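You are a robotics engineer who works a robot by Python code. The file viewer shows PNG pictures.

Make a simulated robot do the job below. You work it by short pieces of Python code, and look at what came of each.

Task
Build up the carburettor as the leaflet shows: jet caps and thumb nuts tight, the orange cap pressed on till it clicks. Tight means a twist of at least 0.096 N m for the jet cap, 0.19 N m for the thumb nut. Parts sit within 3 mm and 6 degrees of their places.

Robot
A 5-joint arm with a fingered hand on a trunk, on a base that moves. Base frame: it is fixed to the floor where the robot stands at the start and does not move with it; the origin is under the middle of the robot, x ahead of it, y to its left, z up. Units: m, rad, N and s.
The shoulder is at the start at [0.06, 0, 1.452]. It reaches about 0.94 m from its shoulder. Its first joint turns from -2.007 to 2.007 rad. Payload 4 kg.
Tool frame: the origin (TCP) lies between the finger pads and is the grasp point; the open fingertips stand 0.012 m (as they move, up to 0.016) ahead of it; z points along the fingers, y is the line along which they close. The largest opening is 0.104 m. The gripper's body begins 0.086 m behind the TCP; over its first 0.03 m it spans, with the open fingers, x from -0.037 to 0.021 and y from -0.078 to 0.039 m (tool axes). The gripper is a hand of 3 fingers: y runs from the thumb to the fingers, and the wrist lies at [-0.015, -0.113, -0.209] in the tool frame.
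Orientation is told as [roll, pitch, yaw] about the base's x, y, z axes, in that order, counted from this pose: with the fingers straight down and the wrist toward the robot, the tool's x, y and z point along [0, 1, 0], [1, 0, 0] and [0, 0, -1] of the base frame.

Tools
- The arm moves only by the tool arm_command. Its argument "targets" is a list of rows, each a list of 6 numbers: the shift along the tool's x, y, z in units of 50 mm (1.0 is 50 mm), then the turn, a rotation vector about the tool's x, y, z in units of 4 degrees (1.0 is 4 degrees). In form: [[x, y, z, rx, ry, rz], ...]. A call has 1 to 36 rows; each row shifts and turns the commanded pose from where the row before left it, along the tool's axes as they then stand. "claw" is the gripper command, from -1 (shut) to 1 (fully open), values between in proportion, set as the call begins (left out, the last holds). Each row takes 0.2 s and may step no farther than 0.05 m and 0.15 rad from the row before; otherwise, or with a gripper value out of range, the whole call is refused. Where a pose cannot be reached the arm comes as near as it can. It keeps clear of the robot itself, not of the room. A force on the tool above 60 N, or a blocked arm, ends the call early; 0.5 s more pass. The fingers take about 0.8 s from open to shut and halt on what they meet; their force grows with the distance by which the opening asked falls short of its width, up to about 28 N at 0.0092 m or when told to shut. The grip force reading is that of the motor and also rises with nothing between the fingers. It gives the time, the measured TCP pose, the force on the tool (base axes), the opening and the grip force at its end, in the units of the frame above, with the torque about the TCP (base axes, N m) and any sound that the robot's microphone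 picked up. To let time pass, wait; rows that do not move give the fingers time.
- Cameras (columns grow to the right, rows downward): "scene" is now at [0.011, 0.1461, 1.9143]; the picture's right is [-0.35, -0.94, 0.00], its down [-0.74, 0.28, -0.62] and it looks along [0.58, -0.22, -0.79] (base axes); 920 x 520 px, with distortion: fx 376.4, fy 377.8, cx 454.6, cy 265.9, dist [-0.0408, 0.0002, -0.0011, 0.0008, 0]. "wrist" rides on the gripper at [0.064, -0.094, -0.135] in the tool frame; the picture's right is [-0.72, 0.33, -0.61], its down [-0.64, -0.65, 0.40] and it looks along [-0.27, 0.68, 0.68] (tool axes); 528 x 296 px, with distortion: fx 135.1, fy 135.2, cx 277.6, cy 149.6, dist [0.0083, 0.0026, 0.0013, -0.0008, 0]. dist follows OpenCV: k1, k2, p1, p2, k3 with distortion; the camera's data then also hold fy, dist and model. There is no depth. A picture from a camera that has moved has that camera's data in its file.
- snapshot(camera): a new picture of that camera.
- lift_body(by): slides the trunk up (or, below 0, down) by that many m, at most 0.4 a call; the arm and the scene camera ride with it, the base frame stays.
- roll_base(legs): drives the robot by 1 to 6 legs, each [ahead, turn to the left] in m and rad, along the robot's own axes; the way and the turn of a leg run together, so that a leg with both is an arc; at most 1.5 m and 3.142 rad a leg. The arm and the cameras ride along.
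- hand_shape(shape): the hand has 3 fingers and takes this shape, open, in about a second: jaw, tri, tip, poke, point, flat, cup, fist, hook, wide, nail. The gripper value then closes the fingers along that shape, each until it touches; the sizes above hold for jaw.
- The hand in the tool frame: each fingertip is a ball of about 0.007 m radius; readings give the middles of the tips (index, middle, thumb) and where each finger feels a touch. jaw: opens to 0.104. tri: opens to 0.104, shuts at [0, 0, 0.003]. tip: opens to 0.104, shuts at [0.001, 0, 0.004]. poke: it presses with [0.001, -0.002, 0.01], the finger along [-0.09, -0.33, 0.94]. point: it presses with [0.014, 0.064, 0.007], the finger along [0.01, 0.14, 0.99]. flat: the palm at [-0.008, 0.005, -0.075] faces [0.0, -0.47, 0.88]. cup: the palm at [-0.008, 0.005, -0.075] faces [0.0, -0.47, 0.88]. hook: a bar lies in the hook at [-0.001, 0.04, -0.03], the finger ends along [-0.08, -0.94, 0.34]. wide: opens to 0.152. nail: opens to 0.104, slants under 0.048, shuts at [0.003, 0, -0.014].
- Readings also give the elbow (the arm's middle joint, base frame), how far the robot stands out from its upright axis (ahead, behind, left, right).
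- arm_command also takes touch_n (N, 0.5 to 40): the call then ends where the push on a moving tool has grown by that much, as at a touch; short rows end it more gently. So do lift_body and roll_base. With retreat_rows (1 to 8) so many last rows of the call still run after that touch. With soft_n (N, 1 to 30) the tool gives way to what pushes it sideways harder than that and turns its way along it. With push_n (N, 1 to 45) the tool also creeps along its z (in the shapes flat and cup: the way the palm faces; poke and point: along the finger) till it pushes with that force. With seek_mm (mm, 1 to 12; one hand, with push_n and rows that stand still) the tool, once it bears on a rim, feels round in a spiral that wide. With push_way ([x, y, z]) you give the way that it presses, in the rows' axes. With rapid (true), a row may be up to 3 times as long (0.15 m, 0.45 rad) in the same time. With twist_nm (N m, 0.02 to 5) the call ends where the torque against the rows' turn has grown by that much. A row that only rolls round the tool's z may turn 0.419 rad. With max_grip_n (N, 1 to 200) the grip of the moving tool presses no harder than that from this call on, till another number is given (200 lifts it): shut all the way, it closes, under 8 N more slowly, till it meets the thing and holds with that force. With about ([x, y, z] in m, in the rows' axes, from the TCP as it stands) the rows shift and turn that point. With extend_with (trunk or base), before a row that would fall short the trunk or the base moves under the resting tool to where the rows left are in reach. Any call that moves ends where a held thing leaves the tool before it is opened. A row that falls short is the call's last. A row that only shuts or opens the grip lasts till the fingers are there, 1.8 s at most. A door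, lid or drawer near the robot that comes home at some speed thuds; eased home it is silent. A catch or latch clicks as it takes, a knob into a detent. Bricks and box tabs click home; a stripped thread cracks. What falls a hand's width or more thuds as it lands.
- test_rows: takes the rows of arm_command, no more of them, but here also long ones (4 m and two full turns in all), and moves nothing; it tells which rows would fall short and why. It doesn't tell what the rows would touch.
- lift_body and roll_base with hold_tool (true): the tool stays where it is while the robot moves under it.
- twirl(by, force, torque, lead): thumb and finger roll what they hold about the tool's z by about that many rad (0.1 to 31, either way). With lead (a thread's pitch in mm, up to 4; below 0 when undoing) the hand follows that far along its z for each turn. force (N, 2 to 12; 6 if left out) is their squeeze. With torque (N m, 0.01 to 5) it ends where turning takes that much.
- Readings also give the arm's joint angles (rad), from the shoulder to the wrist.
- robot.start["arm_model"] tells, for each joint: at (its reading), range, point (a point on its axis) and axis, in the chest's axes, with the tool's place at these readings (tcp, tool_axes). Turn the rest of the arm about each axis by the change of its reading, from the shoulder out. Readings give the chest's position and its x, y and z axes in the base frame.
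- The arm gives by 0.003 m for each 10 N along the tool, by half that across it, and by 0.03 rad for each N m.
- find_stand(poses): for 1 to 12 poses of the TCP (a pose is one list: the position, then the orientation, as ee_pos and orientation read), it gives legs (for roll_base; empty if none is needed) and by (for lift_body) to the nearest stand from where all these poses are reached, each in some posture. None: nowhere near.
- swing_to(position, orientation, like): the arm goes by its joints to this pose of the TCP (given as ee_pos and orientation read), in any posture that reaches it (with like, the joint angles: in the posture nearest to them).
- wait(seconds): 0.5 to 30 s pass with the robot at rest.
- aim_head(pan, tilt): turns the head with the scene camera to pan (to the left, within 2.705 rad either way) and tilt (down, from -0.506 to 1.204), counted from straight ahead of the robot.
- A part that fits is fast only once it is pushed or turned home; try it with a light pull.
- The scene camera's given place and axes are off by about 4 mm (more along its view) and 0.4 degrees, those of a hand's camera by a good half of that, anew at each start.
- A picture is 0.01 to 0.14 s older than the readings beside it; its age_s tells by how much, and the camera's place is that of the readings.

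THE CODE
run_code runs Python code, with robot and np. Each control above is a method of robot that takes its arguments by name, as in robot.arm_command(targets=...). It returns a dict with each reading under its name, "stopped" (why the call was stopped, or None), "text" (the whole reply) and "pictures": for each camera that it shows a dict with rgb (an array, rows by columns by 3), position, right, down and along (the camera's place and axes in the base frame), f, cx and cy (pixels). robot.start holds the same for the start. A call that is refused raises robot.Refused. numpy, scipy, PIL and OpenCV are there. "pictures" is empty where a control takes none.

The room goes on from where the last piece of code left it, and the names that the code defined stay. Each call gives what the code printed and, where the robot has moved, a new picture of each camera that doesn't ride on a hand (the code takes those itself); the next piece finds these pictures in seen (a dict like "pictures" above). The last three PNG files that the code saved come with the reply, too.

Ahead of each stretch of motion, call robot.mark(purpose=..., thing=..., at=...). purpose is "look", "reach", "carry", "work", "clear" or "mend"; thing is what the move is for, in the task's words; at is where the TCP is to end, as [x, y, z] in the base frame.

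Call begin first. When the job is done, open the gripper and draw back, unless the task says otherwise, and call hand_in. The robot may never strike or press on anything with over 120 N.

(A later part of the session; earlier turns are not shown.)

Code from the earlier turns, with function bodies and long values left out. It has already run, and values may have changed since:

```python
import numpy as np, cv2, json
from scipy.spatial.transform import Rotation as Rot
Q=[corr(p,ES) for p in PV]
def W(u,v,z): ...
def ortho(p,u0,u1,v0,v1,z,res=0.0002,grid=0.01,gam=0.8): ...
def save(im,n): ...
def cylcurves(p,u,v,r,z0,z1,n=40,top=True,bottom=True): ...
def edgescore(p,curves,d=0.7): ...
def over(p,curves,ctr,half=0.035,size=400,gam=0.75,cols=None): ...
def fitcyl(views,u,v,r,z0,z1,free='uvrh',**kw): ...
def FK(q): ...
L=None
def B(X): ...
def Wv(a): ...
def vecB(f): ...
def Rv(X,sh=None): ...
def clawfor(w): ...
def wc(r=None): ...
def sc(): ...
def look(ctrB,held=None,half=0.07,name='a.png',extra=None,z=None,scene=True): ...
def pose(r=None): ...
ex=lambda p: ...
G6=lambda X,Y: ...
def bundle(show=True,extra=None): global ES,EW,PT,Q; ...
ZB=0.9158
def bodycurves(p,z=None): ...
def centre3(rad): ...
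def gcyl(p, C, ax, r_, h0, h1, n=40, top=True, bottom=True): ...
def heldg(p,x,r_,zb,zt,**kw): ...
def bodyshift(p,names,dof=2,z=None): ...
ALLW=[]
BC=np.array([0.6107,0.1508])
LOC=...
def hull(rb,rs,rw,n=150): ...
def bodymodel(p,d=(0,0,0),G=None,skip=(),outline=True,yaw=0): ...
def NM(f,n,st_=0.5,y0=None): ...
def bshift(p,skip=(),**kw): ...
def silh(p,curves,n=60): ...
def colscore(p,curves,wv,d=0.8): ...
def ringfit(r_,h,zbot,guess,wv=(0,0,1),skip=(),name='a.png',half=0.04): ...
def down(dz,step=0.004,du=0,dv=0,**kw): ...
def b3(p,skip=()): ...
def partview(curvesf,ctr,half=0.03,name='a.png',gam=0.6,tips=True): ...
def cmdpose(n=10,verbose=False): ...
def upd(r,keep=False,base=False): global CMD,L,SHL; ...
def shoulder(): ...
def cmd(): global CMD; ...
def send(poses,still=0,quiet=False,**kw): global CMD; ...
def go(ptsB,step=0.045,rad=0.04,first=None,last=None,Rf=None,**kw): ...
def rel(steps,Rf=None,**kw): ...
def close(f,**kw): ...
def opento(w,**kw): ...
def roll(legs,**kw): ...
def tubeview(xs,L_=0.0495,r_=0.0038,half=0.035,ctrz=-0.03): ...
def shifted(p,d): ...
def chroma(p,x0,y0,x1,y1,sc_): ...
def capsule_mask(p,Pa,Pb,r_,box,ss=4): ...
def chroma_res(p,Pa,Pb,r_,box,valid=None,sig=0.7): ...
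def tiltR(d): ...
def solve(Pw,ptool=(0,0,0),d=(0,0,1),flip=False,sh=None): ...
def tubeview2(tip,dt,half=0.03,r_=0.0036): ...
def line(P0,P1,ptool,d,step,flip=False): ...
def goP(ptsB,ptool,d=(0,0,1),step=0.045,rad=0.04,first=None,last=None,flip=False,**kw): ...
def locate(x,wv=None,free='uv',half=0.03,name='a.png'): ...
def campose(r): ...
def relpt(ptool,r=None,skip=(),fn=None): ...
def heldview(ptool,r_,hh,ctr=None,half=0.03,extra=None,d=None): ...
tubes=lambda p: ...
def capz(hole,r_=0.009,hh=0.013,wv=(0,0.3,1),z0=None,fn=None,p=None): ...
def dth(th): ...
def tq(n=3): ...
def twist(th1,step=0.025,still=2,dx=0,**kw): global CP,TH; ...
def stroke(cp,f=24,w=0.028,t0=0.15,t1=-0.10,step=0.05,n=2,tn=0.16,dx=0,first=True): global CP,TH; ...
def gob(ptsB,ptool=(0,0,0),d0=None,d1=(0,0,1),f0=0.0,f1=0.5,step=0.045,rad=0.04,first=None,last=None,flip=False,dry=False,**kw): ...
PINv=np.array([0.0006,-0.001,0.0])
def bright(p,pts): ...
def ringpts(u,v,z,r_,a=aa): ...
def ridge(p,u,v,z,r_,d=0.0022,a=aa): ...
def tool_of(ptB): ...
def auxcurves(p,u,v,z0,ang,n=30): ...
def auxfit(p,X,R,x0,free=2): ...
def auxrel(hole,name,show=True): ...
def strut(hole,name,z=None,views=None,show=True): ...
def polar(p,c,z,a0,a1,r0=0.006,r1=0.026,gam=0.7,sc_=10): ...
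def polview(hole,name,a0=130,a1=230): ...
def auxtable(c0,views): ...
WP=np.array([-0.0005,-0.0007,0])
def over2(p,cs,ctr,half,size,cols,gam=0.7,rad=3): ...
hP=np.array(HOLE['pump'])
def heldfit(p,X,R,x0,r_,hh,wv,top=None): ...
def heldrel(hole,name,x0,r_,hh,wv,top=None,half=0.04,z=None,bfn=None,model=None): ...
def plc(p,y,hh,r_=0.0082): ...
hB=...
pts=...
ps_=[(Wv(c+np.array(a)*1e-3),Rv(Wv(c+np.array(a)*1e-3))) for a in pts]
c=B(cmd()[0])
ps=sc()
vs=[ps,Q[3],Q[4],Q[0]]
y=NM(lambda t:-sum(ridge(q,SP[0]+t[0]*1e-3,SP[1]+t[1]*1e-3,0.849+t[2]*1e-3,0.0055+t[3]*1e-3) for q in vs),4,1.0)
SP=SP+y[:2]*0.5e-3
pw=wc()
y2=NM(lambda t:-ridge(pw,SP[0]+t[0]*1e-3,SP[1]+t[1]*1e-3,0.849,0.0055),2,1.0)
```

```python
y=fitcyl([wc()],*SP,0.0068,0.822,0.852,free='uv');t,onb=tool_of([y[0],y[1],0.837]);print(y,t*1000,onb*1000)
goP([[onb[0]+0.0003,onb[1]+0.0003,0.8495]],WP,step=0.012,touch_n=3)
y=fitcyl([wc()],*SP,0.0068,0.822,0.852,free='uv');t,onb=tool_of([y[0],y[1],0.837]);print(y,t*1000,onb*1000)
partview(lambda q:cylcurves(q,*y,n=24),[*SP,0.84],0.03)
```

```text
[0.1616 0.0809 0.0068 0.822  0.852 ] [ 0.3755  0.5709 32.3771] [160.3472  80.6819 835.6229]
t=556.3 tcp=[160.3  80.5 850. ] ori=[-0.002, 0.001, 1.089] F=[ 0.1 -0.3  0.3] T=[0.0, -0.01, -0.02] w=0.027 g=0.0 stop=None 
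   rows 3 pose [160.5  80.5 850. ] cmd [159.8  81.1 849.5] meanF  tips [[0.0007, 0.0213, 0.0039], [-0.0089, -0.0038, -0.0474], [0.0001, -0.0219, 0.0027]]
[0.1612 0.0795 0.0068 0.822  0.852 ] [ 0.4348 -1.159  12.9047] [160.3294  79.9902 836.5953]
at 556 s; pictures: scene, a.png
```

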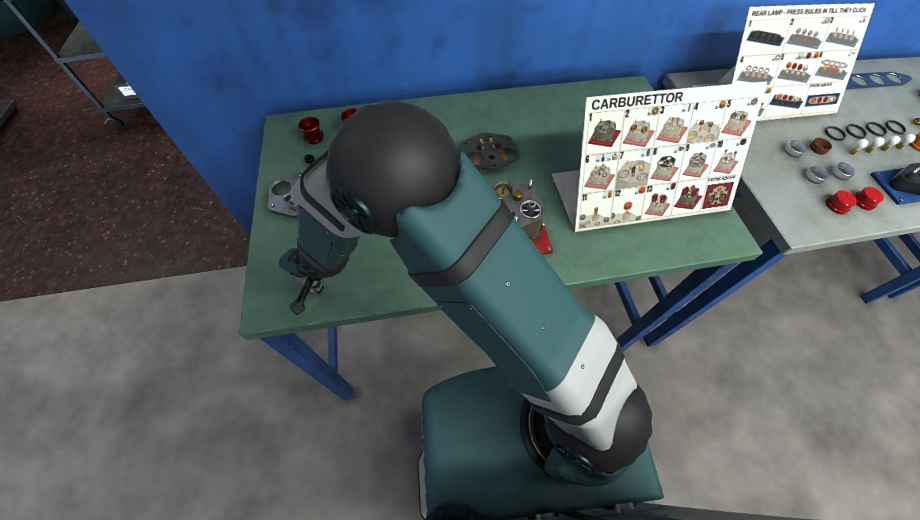

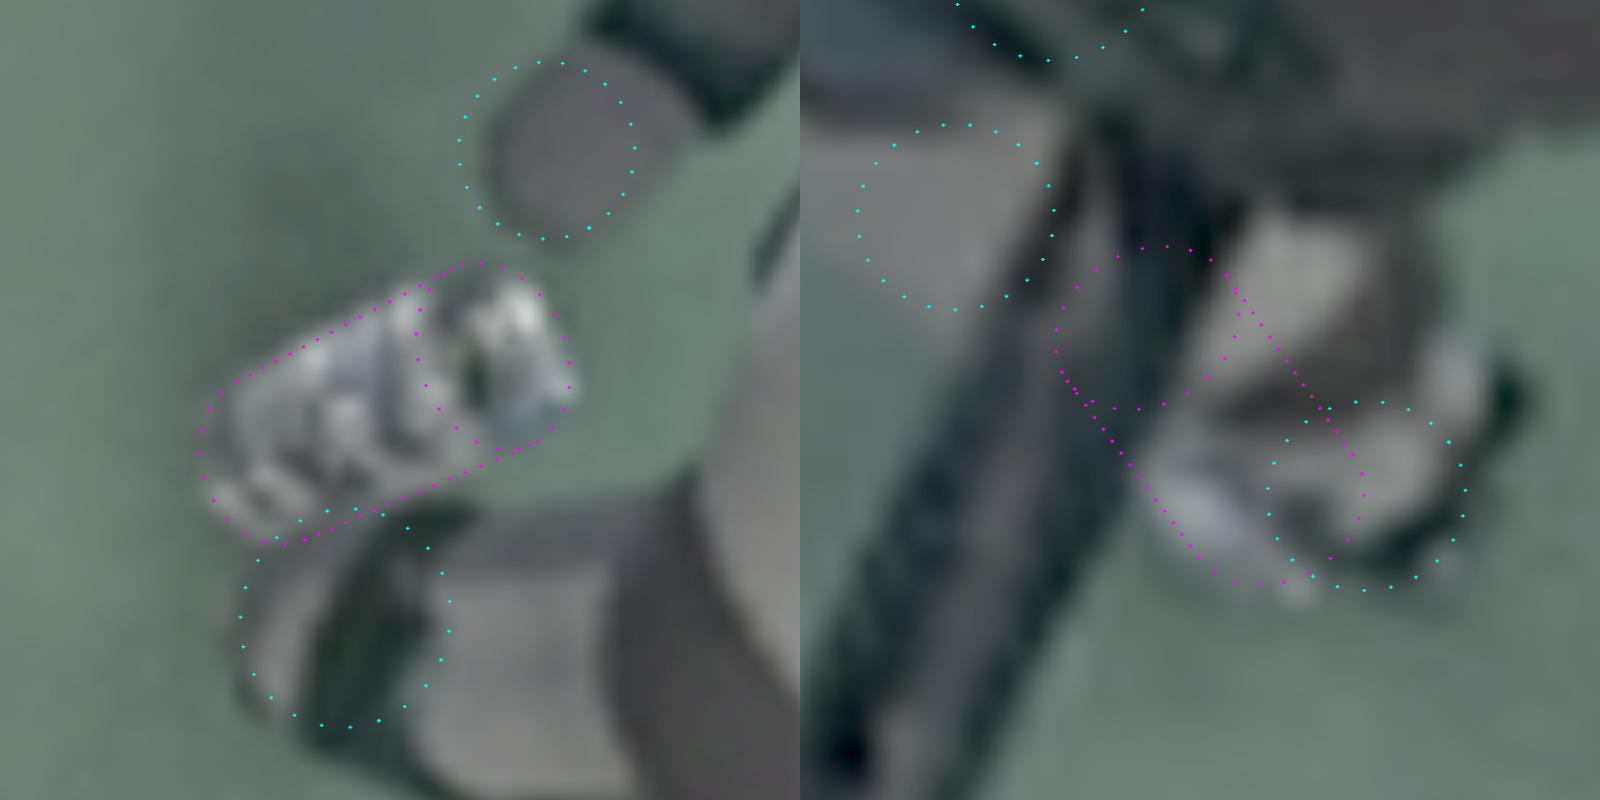

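```python
Xc_,Rc_=cmd();Xn=Xc_+Rc_@[0.0007,0,0]
send([(Xn,Rv(Xn))],claw=-1,max_grip_n=5,quiet=True);close(5)
spP=np.array([-0.0003,-0.0007,B(pose()[0])[2]-0.822]);print(spP)
robot.mark(purpose='carry',thing='spring',at=W(*hP,0.935).tolist())
c=B(cmd()[0]+cmd()[1]@spP)
goP([[c[0],c[1],0.89],[0.45,0.14,0.955],[hP[0],hP[1],0.955],[hP[0],hP[1]+0.0005,ZB+0.012]],spP,first=0.008,last=0.006,rad=0.02,step=0.04,still=1)
heldrel(hP,'pump',spP,0.0068,0.030,None,top=[-0.0003,-0.0005,0.003],half=0.03)
```

```text
t=558.0 tcp=[160.1  80.4 849.8] ori=[-0.002, 0.001, 1.089] F=[-0.2 -0.3  0.2] T=[0.03, 0.0, -0.01] w=0.0079 g=5.1 stop=None {'touch': [[0.0013, 0.006, 0.0035], None, [-0.0006, -0.0066, 0.0028]]}
   rows 1 pose [160.3  80.5 849.7] cmd [159.3  80.6 849.5] meanF [-0.1 -0.1  0.2] tips [[0.0009, 0.0105, 0.0041], [-0.0082, -0.0033, -0.054], [-0.0001, -0.0115, 0.0032]]
[-0.0003 -0.0007  0.0277]
t=562.0 tcp=[611.3 148.8 956.8] ori=[0.002, 0.001, 0.159] F=[0.5 0.2 0.3] T=[0.01, 0.02, 0.04] w=0.0079 g=5.0 stop=None {'touch': [[0.0002, 0.0071, 0.0036], None, [0.0, -0.0057, 0.0036]]}
   rows 18 pose [611.9 149.2 956. ] cmd [610.5 147.9 955.5] meanF  tips [[0.0009, 0.0105, 0.0041], [-0.0097, -0.002, -0.0575], [-0.0001, -0.0115, 0.0032]]
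wrist off [-2.38 -1.63 12.72] body [ 1.71  2.39 -1.05] held [ 2.48 -1.84]
scene off [-1.66 -3.05 11.67] body [ 0.04 -0.08  0.  ] held [ 2.93 -5.83]
at 562 s; pictures: scene, a.png
```

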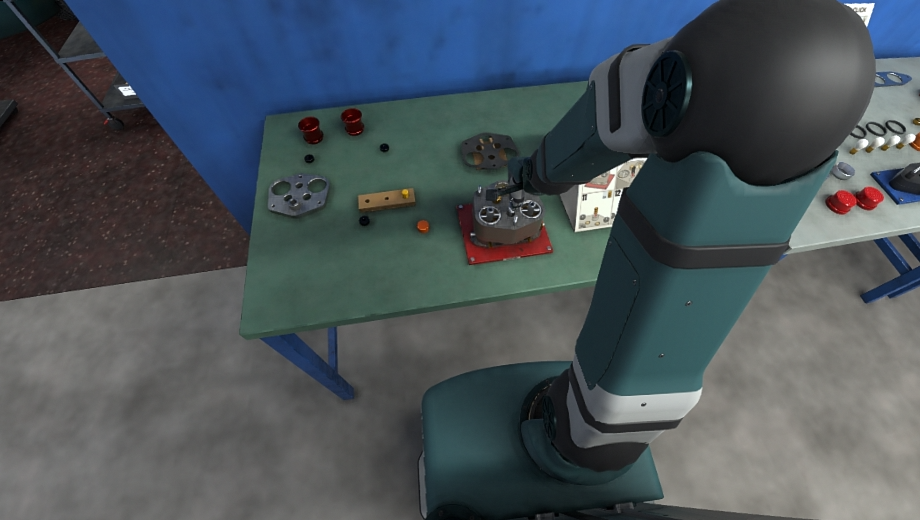

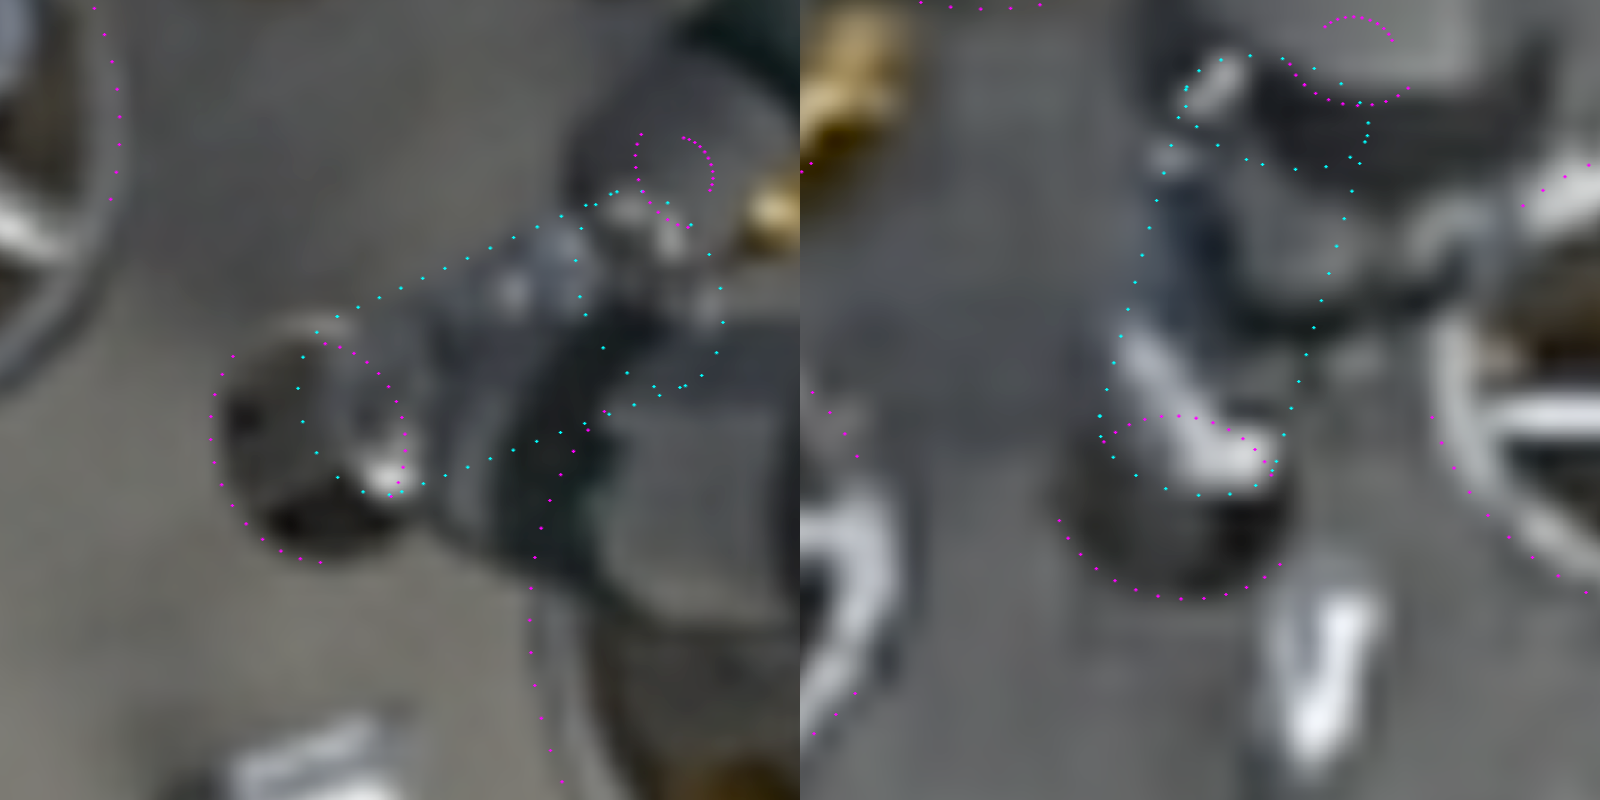

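```python
rs=[r for r in ALLW if r['time']>557.9]
ims=[]
for r in rs:
    X,R=campose(r);p=wc(r)
    if r is rs[0]: d0,cu=heldfit(p,X,R,spP,0.0068,0.030,(1,0.5,0),top=[-0.0003,-0.0005,0.003]);print(d0)
    f=spP+[d0[0]*1e-3,d0[1]*1e-3,0];ax=np.array([-0.0003,-0.0005,0.003])-f
    cu=gcyl(p,X+R@f,R@ax,0.0068,0,0.03,n=20)
    im=over(p,cu,X+R@[0,0,0.016],0.022,700,gam=0.7);ims.append(im)
    ims.append(cv2.convertScaleAbs(over(p,[],X+R@[0,0,0.016],0.022,700,gam=0.7),alpha=2.2,beta=-180))
save(np.vstack([np.hstack(ims[0::2]),np.hstack(ims[1::2])]),'a.png')
print(relpt(f,skip=('pump','jetL','jetR')),hP)
```

```text
[ 0.7536 -0.8406]
(array([610.1574, 145.8536, 928.5131]), array([ 1.7082,  2.3914, -1.0478])) [0.6107 0.1467]
at 562 s; pictures: a.png
```

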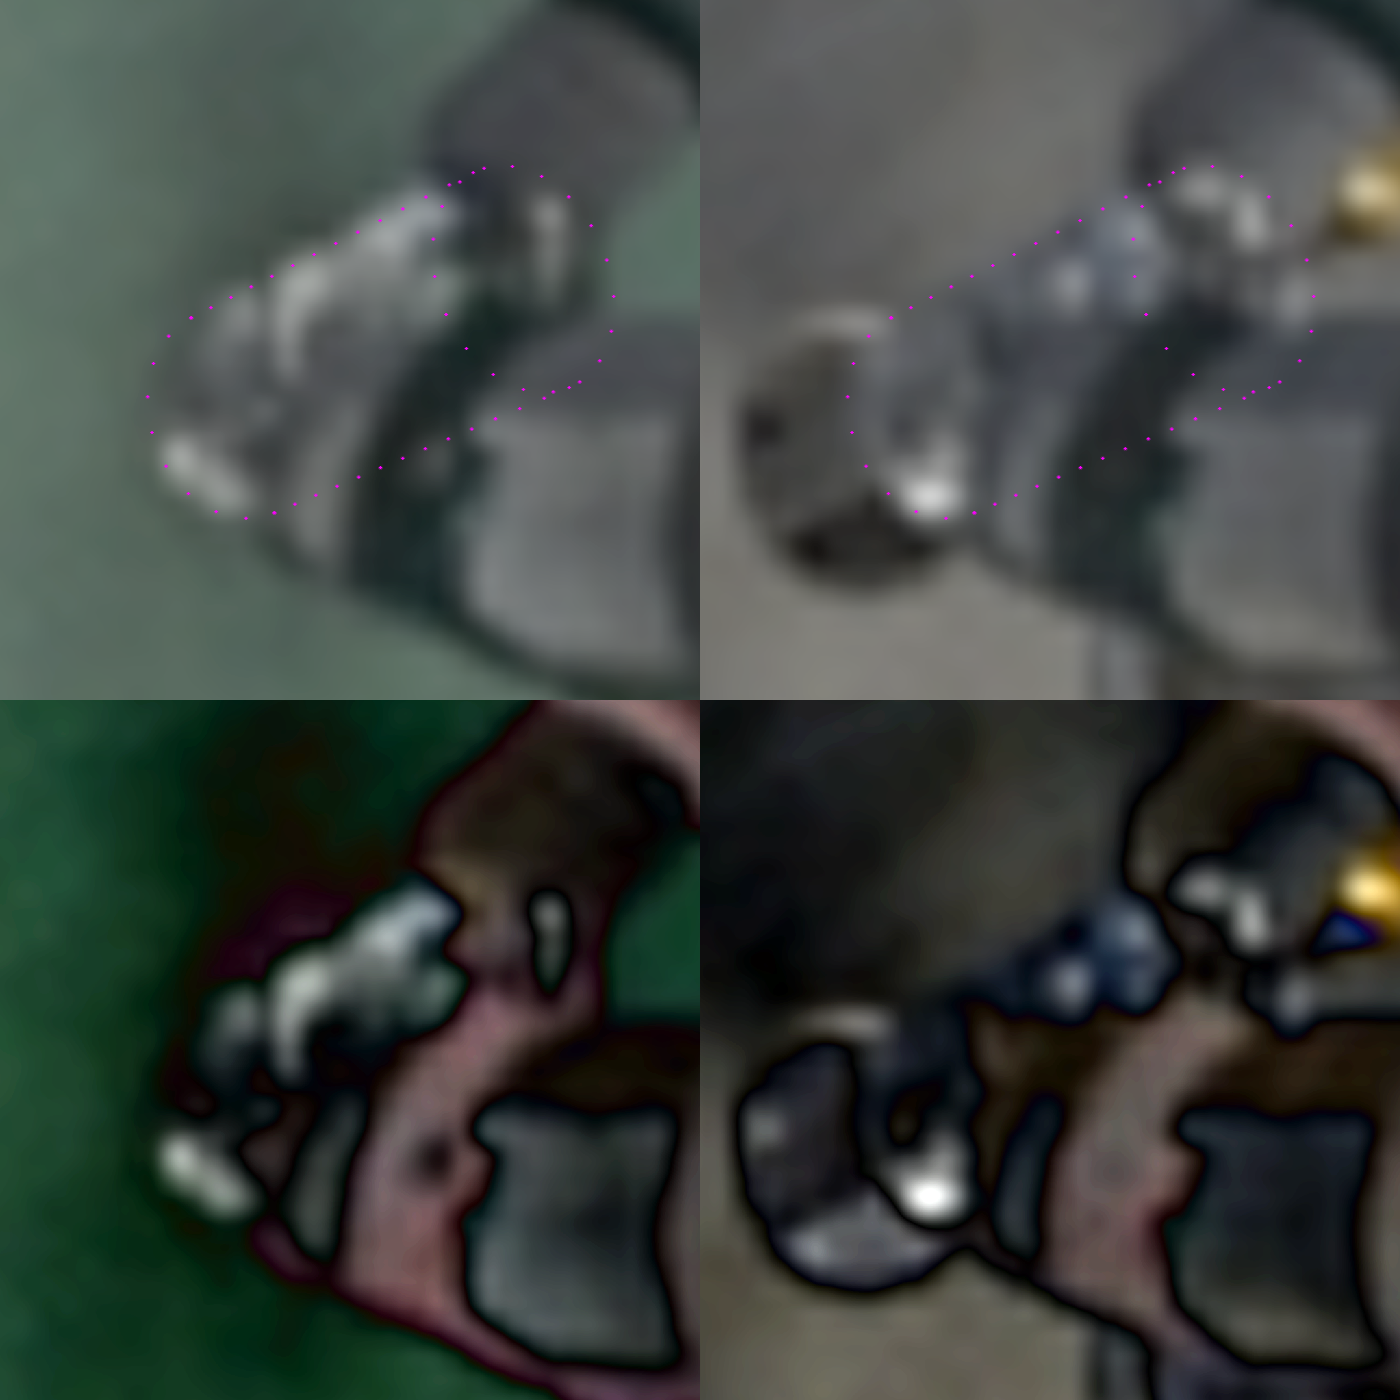

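```python
c=B(cmd()[0])
pts=[(0.5,0.8,-2),(0.5,0.8,-4),(0.5,0.8,-6.5),(0.5,0.8,-9),(0.5,0.7,-12),(0.4,0.5,-15),(0.4,0.4,-18),(0.4,0.4,-21)]
send([(Wv(c+np.array(a)*1e-3),Rv(Wv(c+np.array(a)*1e-3))) for a in pts],touch_n=1.8)
look([*hP,ZB+0.008],half=0.03)
```

```text
t=564.1 tcp=[611.8 147.7 936. ] ori=[0.002, 0.001, 0.159] F=[ 0.9  0.4 -0.8] T=[-0.01, 0.02, 0.01] w=0.0079 g=5.2 stop=None {'touch': [[0.0004, 0.0066, 0.0048], None, [-0.0001, -0.0056, 0.0029]]}
   rows 8 pose [611.2 149.  935.6] cmd [610.9 148.3 934.5] meanF  tips [[0.0009, 0.0105, 0.0041], [-0.0097, -0.002, -0.0575], [-0.0001, -0.0115, 0.0032]]
at 564 s; pictures: scene, a.png
```

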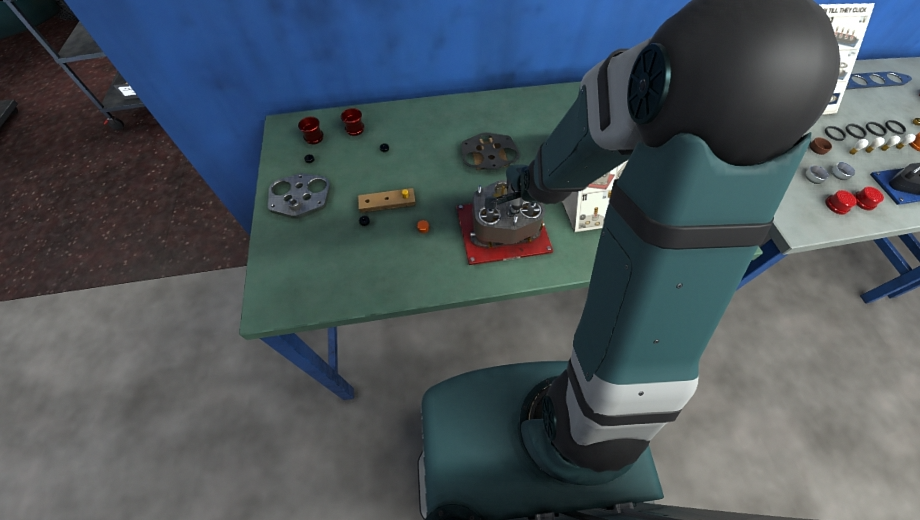

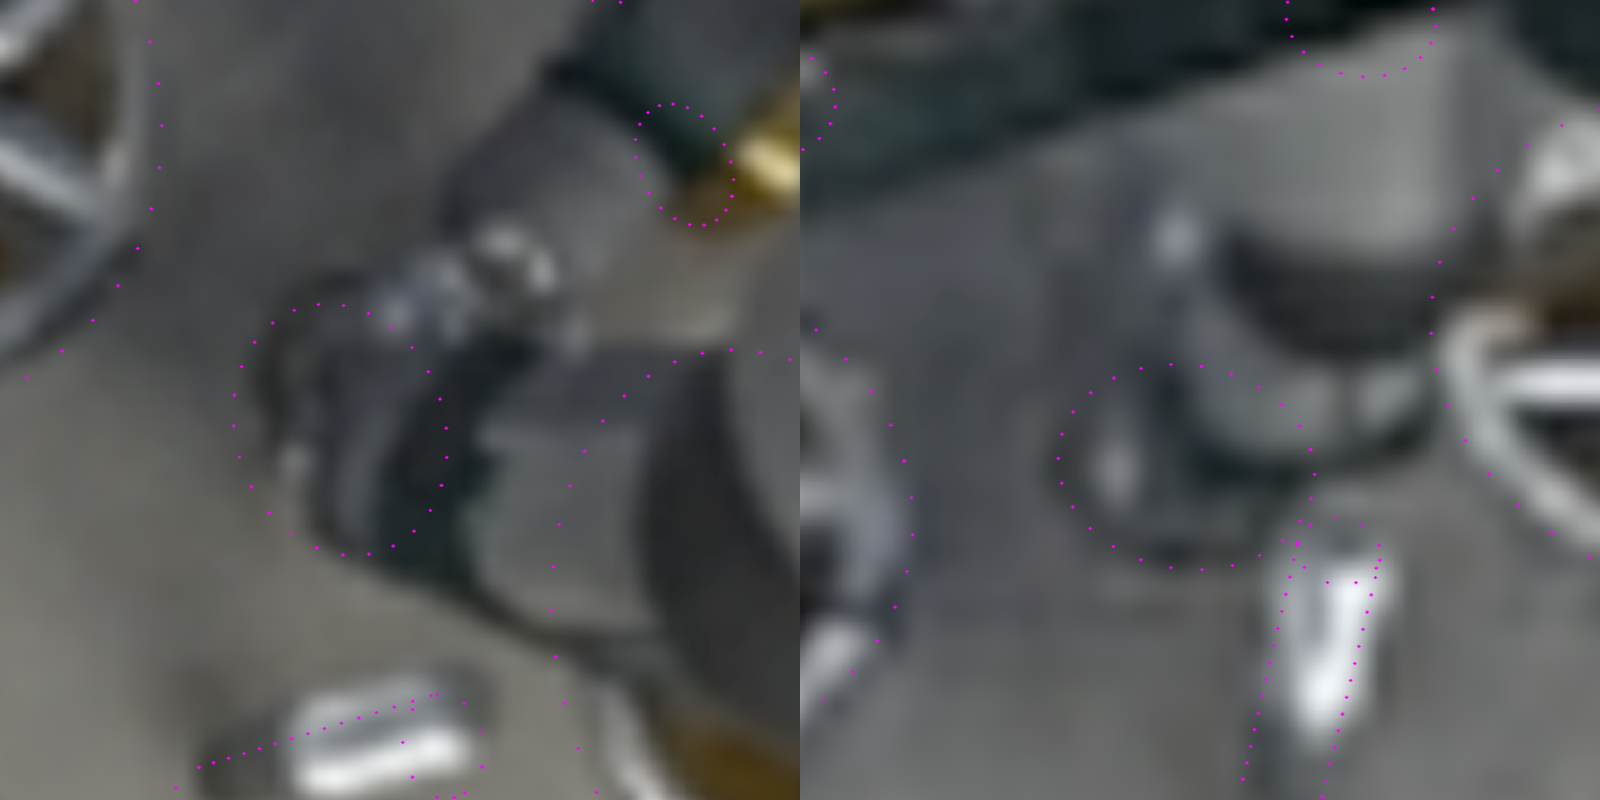

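```python
robot.mark(purpose='clear',thing='spring',at=W(*hP,0.975).tolist())
opento(0.017)
c=B(cmd()[0]);go([[c[0],c[1],0.975]],first=0.008,step=0.03)
look([*hP,ZB+0.005],half=0.035)
ps=sc()
save(np.hstack([ortho(q,0.54,0.72,0.335,0.515,0.837,res=0.0003,gam=0.6) for q in (ps,Q[2],Q[3])]),'b.png')
```

```text
t=565.1 tcp=[612.  148.8 934.9] ori=[0.002, 0.001, 0.159] F=[0.5 1.8 0.3] T=[-0.01, 0.04, 0.02] w=0.0186 g=0.0 stop=None {'touch': [None, None, [-0.0025, -0.0294, -0.011]]}
   rows 1 pose [611.4 148.4 935.2] cmd [610.9 148.3 934.5] meanF [-0.   0.6  0.2] tips [[0.0018, 0.0168, 0.0044], [-0.0097, -0.002, -0.0575], [0.0, -0.0152, 0.0029]]
t=566.2 tcp=[610.9 148.2 974.4] ori=[0.002, 0.001, 0.159] F=[-0.4 -0.5 -0.3] T=[0.04, 0.0, 0.03] w=0.02 g=0.1 stop=None 
   rows 3 pose [611.  148.3 975. ] cmd [610.9 148.3 975. ] meanF  tips [[0.0018, 0.0168, 0.0044], [-0.0081, -0.0046, -0.0487], [-0.0003, -0.0168, 0.0033]]
at 566 s; pictures: scene, a.png, b.png
```

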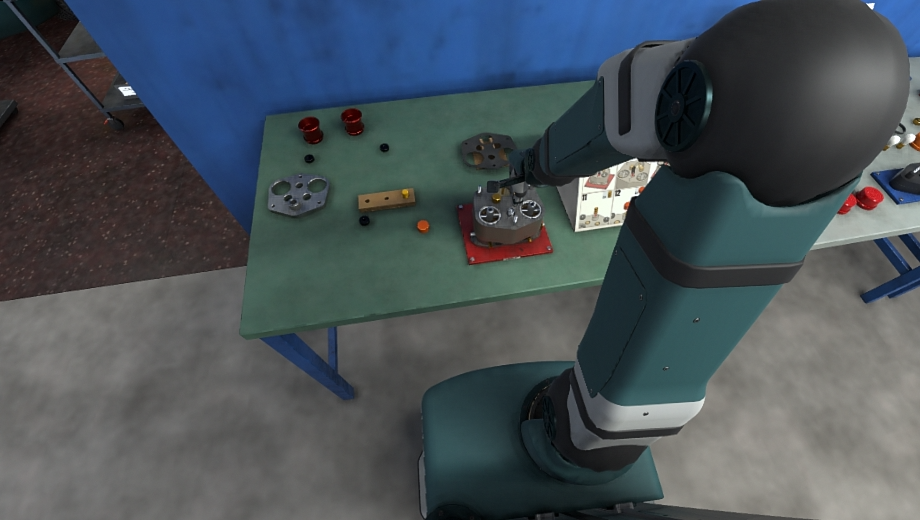

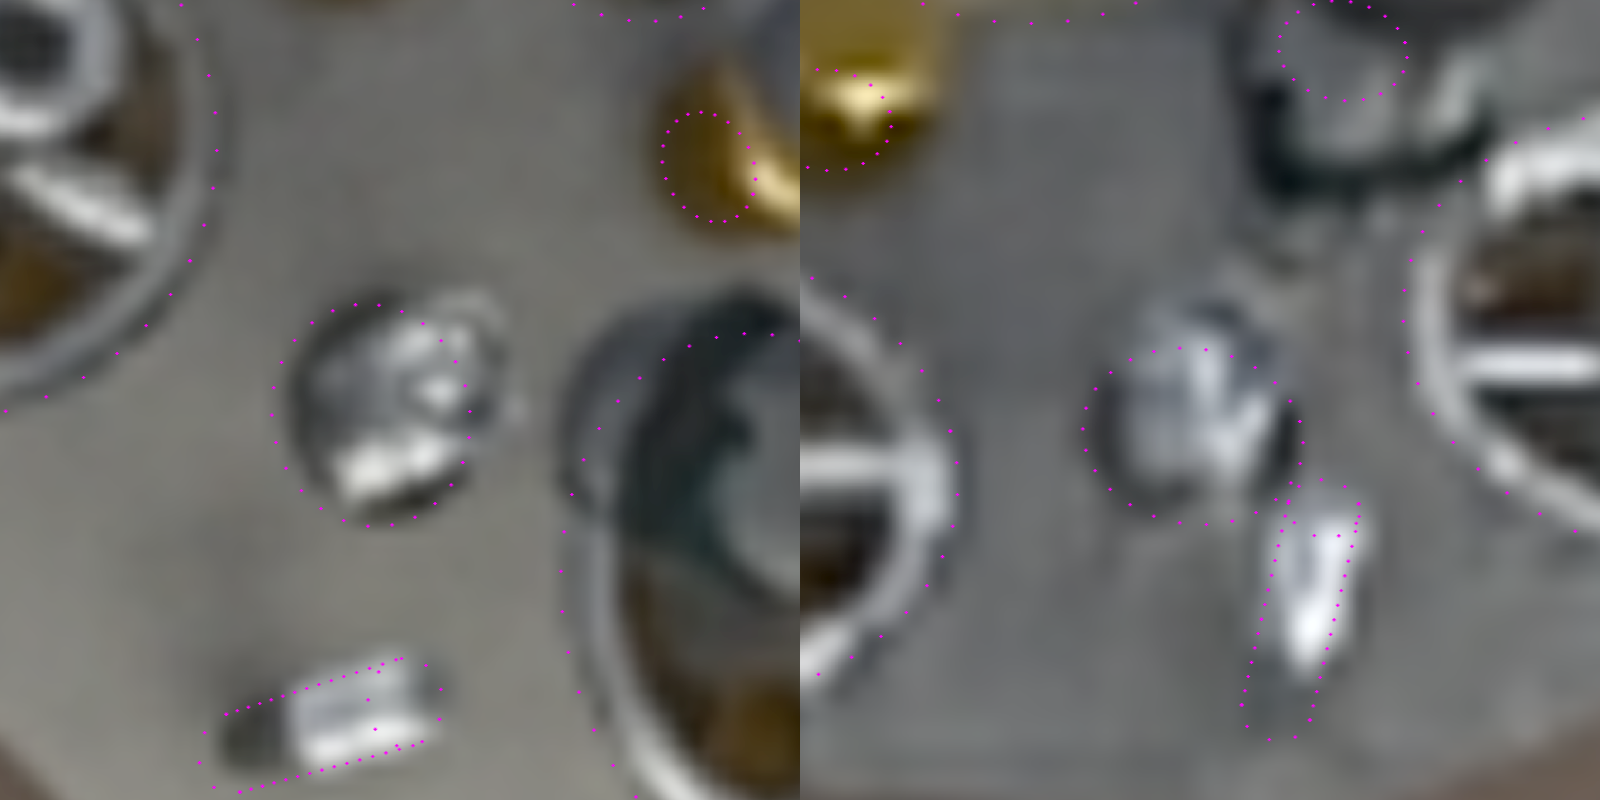

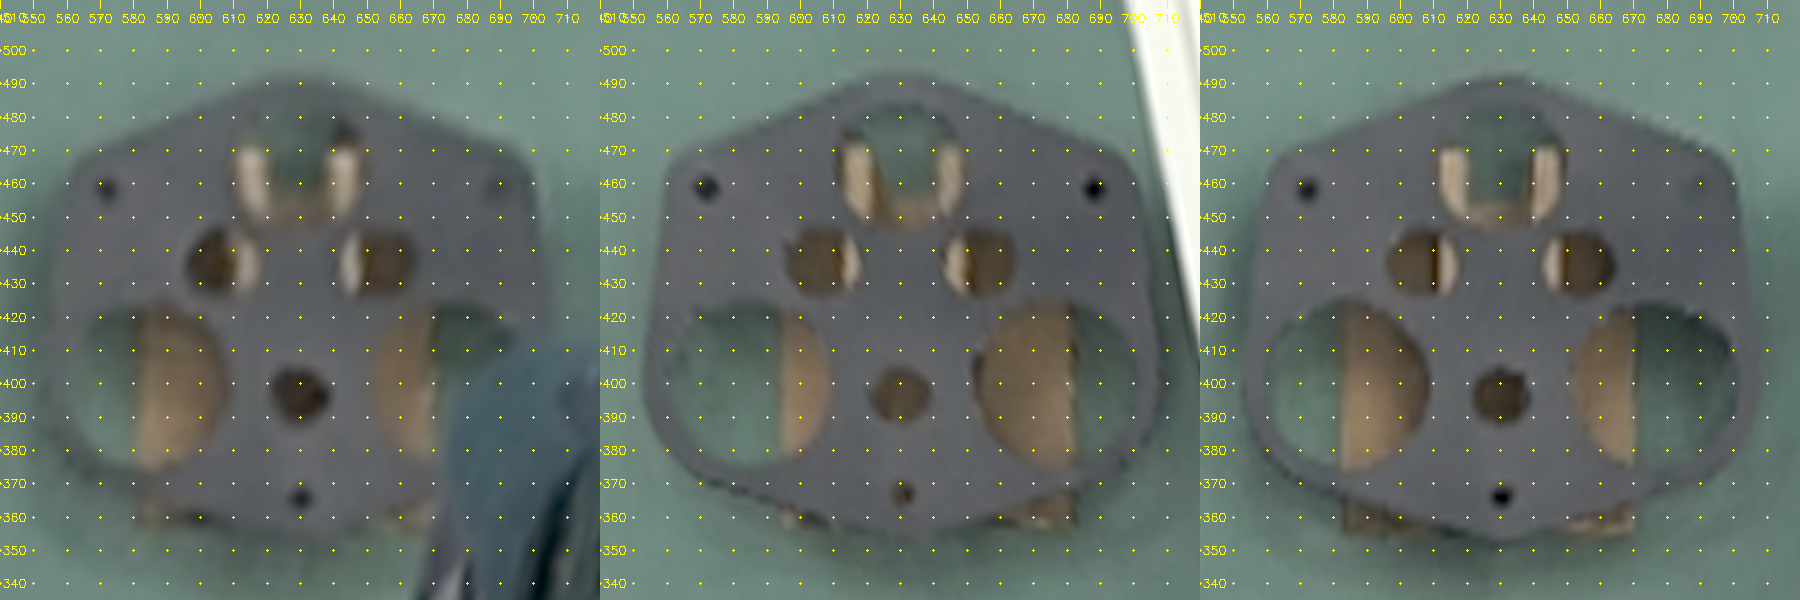

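```python
GK=dict(bar=0.025,jet=0.0105,pump=0.0085,bowl=0.019,stud=0.0036,rb=0.032,rs=0.013,rw=0.028)
def plate_local(G,holes=None,outline=True):
    out=[]
    for n in holes or LOC:
        k=n.rstrip('LRF');r_=G[k];a=np.linspace(0,2*np.pi,int(12+r_*1400));out.append(np.array(LOC[n])+r_*np.c_[np.cos(a),np.sin(a)])
    if outline: out.append(hull(G['rb'],G['rs'],G['rw']))
    return out
def plate_at(loc,c,yaw=0,rx=0,ry=0):
    Rm=Rot.from_euler('xyz',[rx,ry,yaw]).as_matrix();out=[]
    for l in loc:
        q=np.c_[l,np.zeros(len(l))]@Rm.T+c;out.append(W(q[:,0],q[:,1],q[:,2]))
    return out
g0=np.array([0.6303,0.4003,0.837]);vs=[ps,Q[2],Q[3]]
loc=plate_local(GK)
y=np.zeros(4)
for e,s_ in((1.2,1.0),(0.6,0.4)): y=NM(lambda y:-sum(edgescore(q,plate_at(loc,g0+y[:3]*1e-3,y[3]*0.01),e) for q in vs),4,s_,y)
print(g0*1000+y[:3],np.degrees(y[3]*0.01));G0=g0+y[:3]*1e-3;GY=y[3]*0.01
for k in GK:
    rs_=GK[k]+np.arange(-1.6,1.61,0.2)*1e-3;S=[]
    for r_ in rs_:
        G=dict(GK);G[k]=r_;l=plate_local(G,[n for n in LOC if n.rstrip('LRF')==k],False) if k[0]!='r' else plate_local(G)[-1:]
        S.append(sum(edgescore(q,plate_at(l,G0,GY),0.6) for q in vs[1:]))
    print(k,round(rs_[int(np.argmax(S))]*1000,1))
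save(np.hstack([over(q,plate_at(loc,G0,GY),Wv(G0+[0,0.02,0]),0.09,900,gam=0.6) for q in vs[1:]]),'a.png')
```

```text
[630.2576 400.4077 836.7366] 0.1768041074258325
bar 24.6
jet 10.7
pump 8.9
bowl 18.2
stud 3.2
rb 32.2
rs 13.2
rw 28.6
at 566 s; pictures: a.png
```

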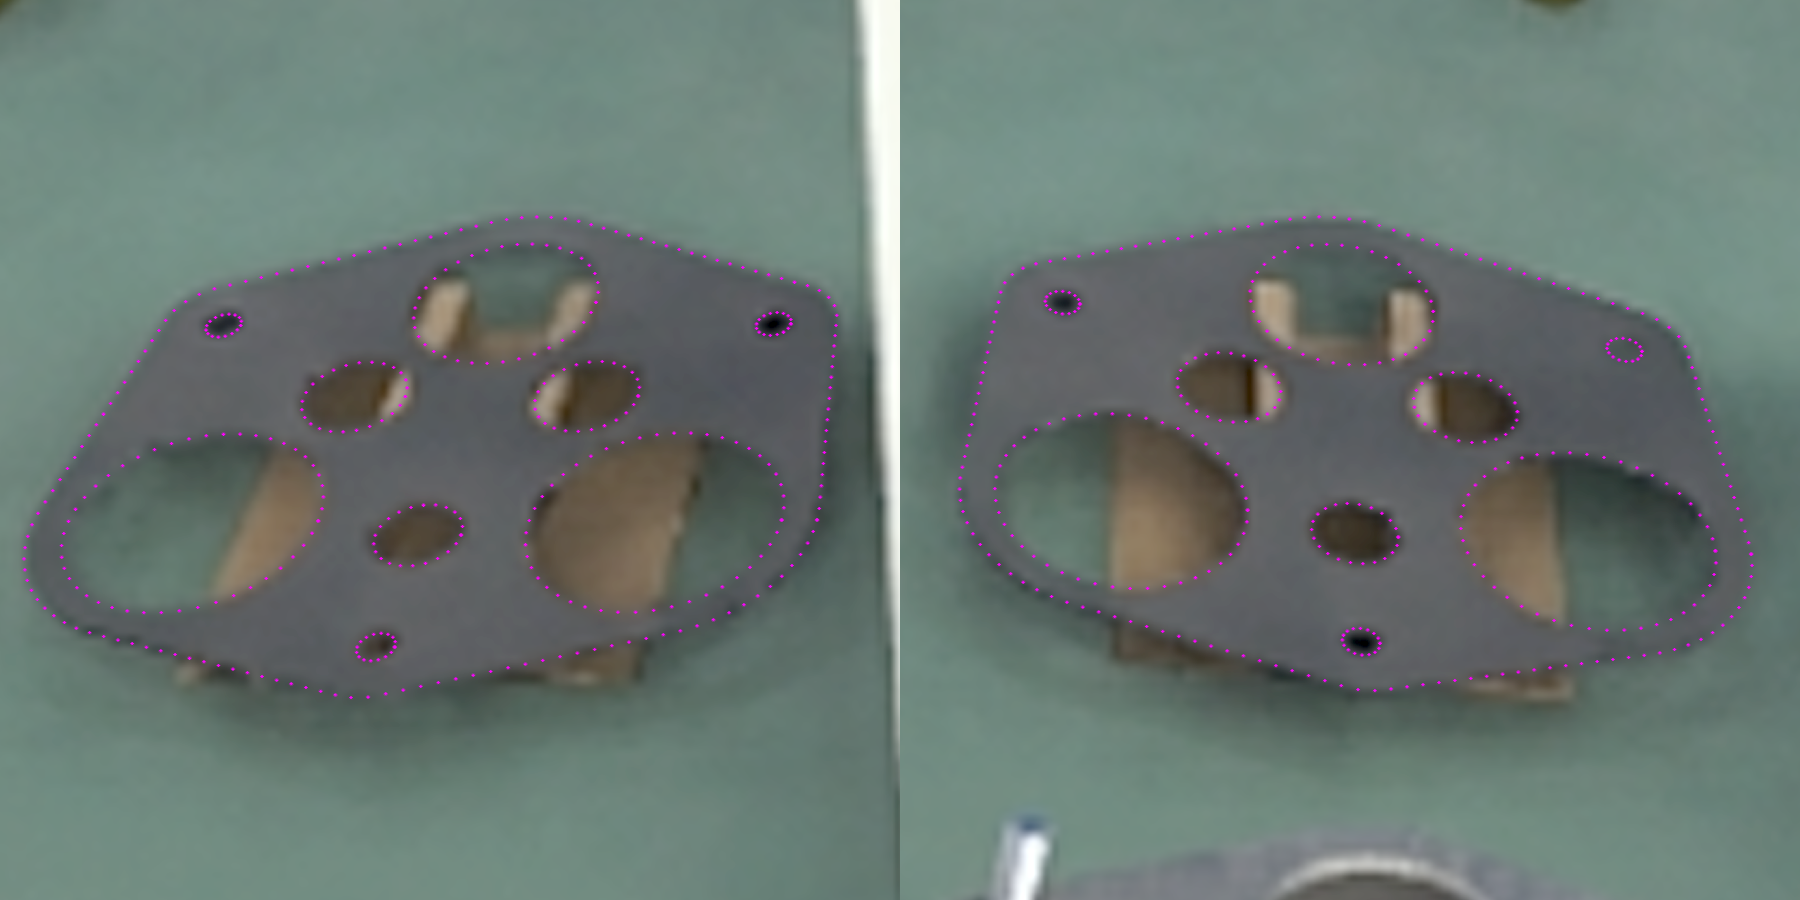

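```python
GK.update(bar=0.0248,jet=0.0107,pump=0.0089,bowl=0.0185,stud=0.0034,rb=0.0322,rs=0.0132,rw=0.0284);gloc=plate_local(GK)
PM=np.array([0.0004,-0.0003,0.003])
def yaz(R): v=vecB(R[:,1]);return np.arctan2(v[1],v[0])
def dd(th,py=-0.008): d=np.array([np.sin(th),py,np.cos(th)]);return d/np.linalg.norm(d)
from scipy.optimize import brentq
def thfor(ptB,az,ptool=PM,py=-0.008,flip=False): return brentq(lambda th:np.angle(np.exp(1j*(yaz(solve(Wv(ptB),ptool,dd(th,py),flip)[1])-az))),-0.4,0.4)
gp=np.array([G0[0],G0[1]-0.0003,0.8359])
thG=thfor(gp,np.pi/2+GY);thB=thfor([BC[0],BC[1]-0.0003,0.95],np.pi/2+0.001);print(thG,thB)
robot.mark(purpose='reach',thing='gasket',at=Wv(gp).tolist())
gob([[0.618,0.27,0.975],[gp[0],gp[1]-0.02,0.90],[gp[0],gp[1],0.854]],PM,d1=dd(thG),f0=0.0,f1=0.7,rad=0.04,step=0.04,claw=1,still=1)
def platefit(p,loc,c0,yaw0,free=(0,1,2,3),e_=((1.2,1.0),(0.6,0.4)),y0=None):
    free=list(free);y=np.zeros(6) if y0 is None else np.array(y0,float)
    def full(v): z=y.copy();z[free]=v;return z
    def cur(z): return plate_at(loc,c0+z[:3]*1e-3,yaw0+z[3]*0.01,z[4]*0.01,z[5]*0.01)
    for e,s_ in e_: y=full(NM(lambda v:-edgescore(p,cur(full(v)),e),len(free),s_,y[free]))
    return y,cur(y)
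pw=wc();y,cu=platefit(pw,gloc,G0,GY);print(y)
X,R=campose(L);print('pinch mid rel gasket',(B(X+R@PM)-G0)*1000-y[:3],'yaw rel',np.degrees(yaz(R)-np.pi/2-GY-y[3]*0.01))
partview(lambda q:plate_at(gloc,G0,GY),G0+[0,0.01,0],0.085)
```

```text
0.07853097591938628 0.0854490757009054
t=568.6 tcp=[631.8 400.5 857.9] ori=[-0.076, -0.01, 0.284] F=[ 0.   0.5 -0.3] T=[-0.03, 0.0, -0.04] w=0.0987 g=0.0 stop=None 
   rows 11 pose [631.1 400.3 857.2] cmd [630.4 400.4 857. ] meanF  tips [[0.0001, 0.0588, 0.0023], [-0.0087, -0.0036, -0.0466], [0.0002, -0.0593, 0.0016]]
[ 0.0506  1.215  -0.7248  0.3675  0.      0.    ]
pinch mid rel gasket [-0.0969 -1.866  17.4555] yaw rel -0.46880330206962234
at 569 s; pictures: scene, a.png
```

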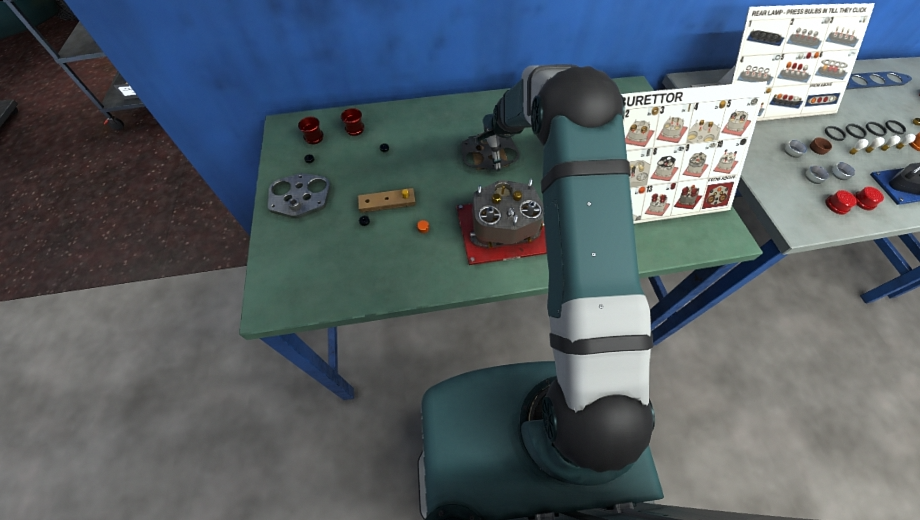

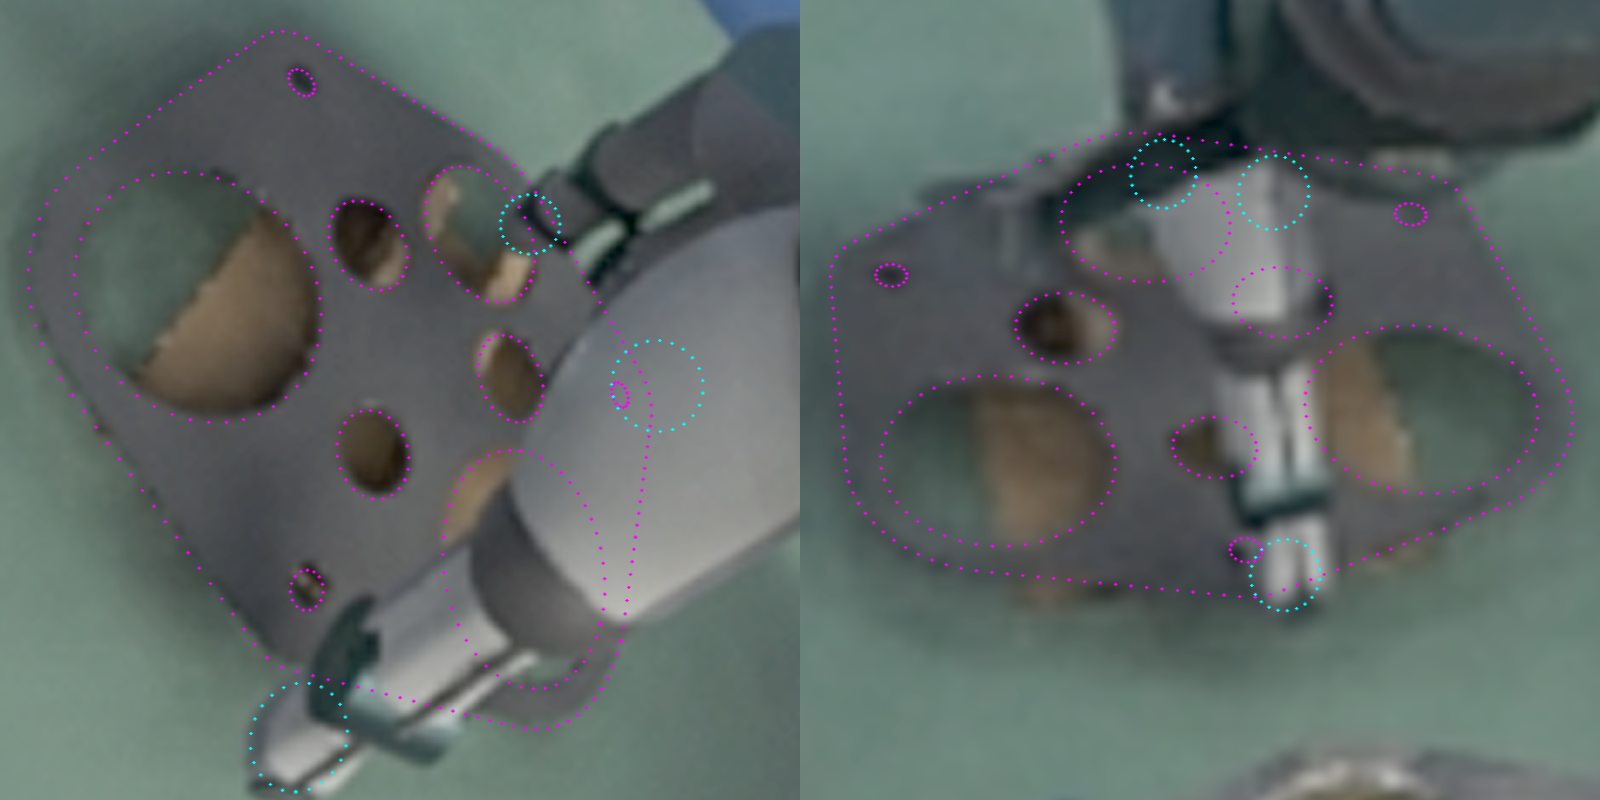

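```python
p=wc();X,R=campose(L);cs=[];cols=[]
s=np.arange(0,0.061,0.01)
for ang,col in ((0,(255,0,0)),(-10,(0,255,0)),(-20,(255,255,0)),(-30,(0,255,255))):
    t=np.array(L['fingertips'][2])+np.outer(s,[0,-np.sin(np.radians(ang)),-np.cos(np.radians(ang))]);cs.append(X+t@R.T);cols.append(col)
    t=np.array(L['fingertips'][0])+np.outer(s,[0,np.sin(np.radians(ang)),-np.cos(np.radians(ang))]);cs.append(X+t@R.T);cols.append(col)
a=over2(p,cs,X+R@[0,-0.02,-0.02],0.1,900,cols)
b=over2(sc(),cs,X+R@[0,-0.02,-0.02],0.08,900,cols)
save(np.hstack([a,b]),'a.png')
```

```text
at 569 s; pictures: a.png
```

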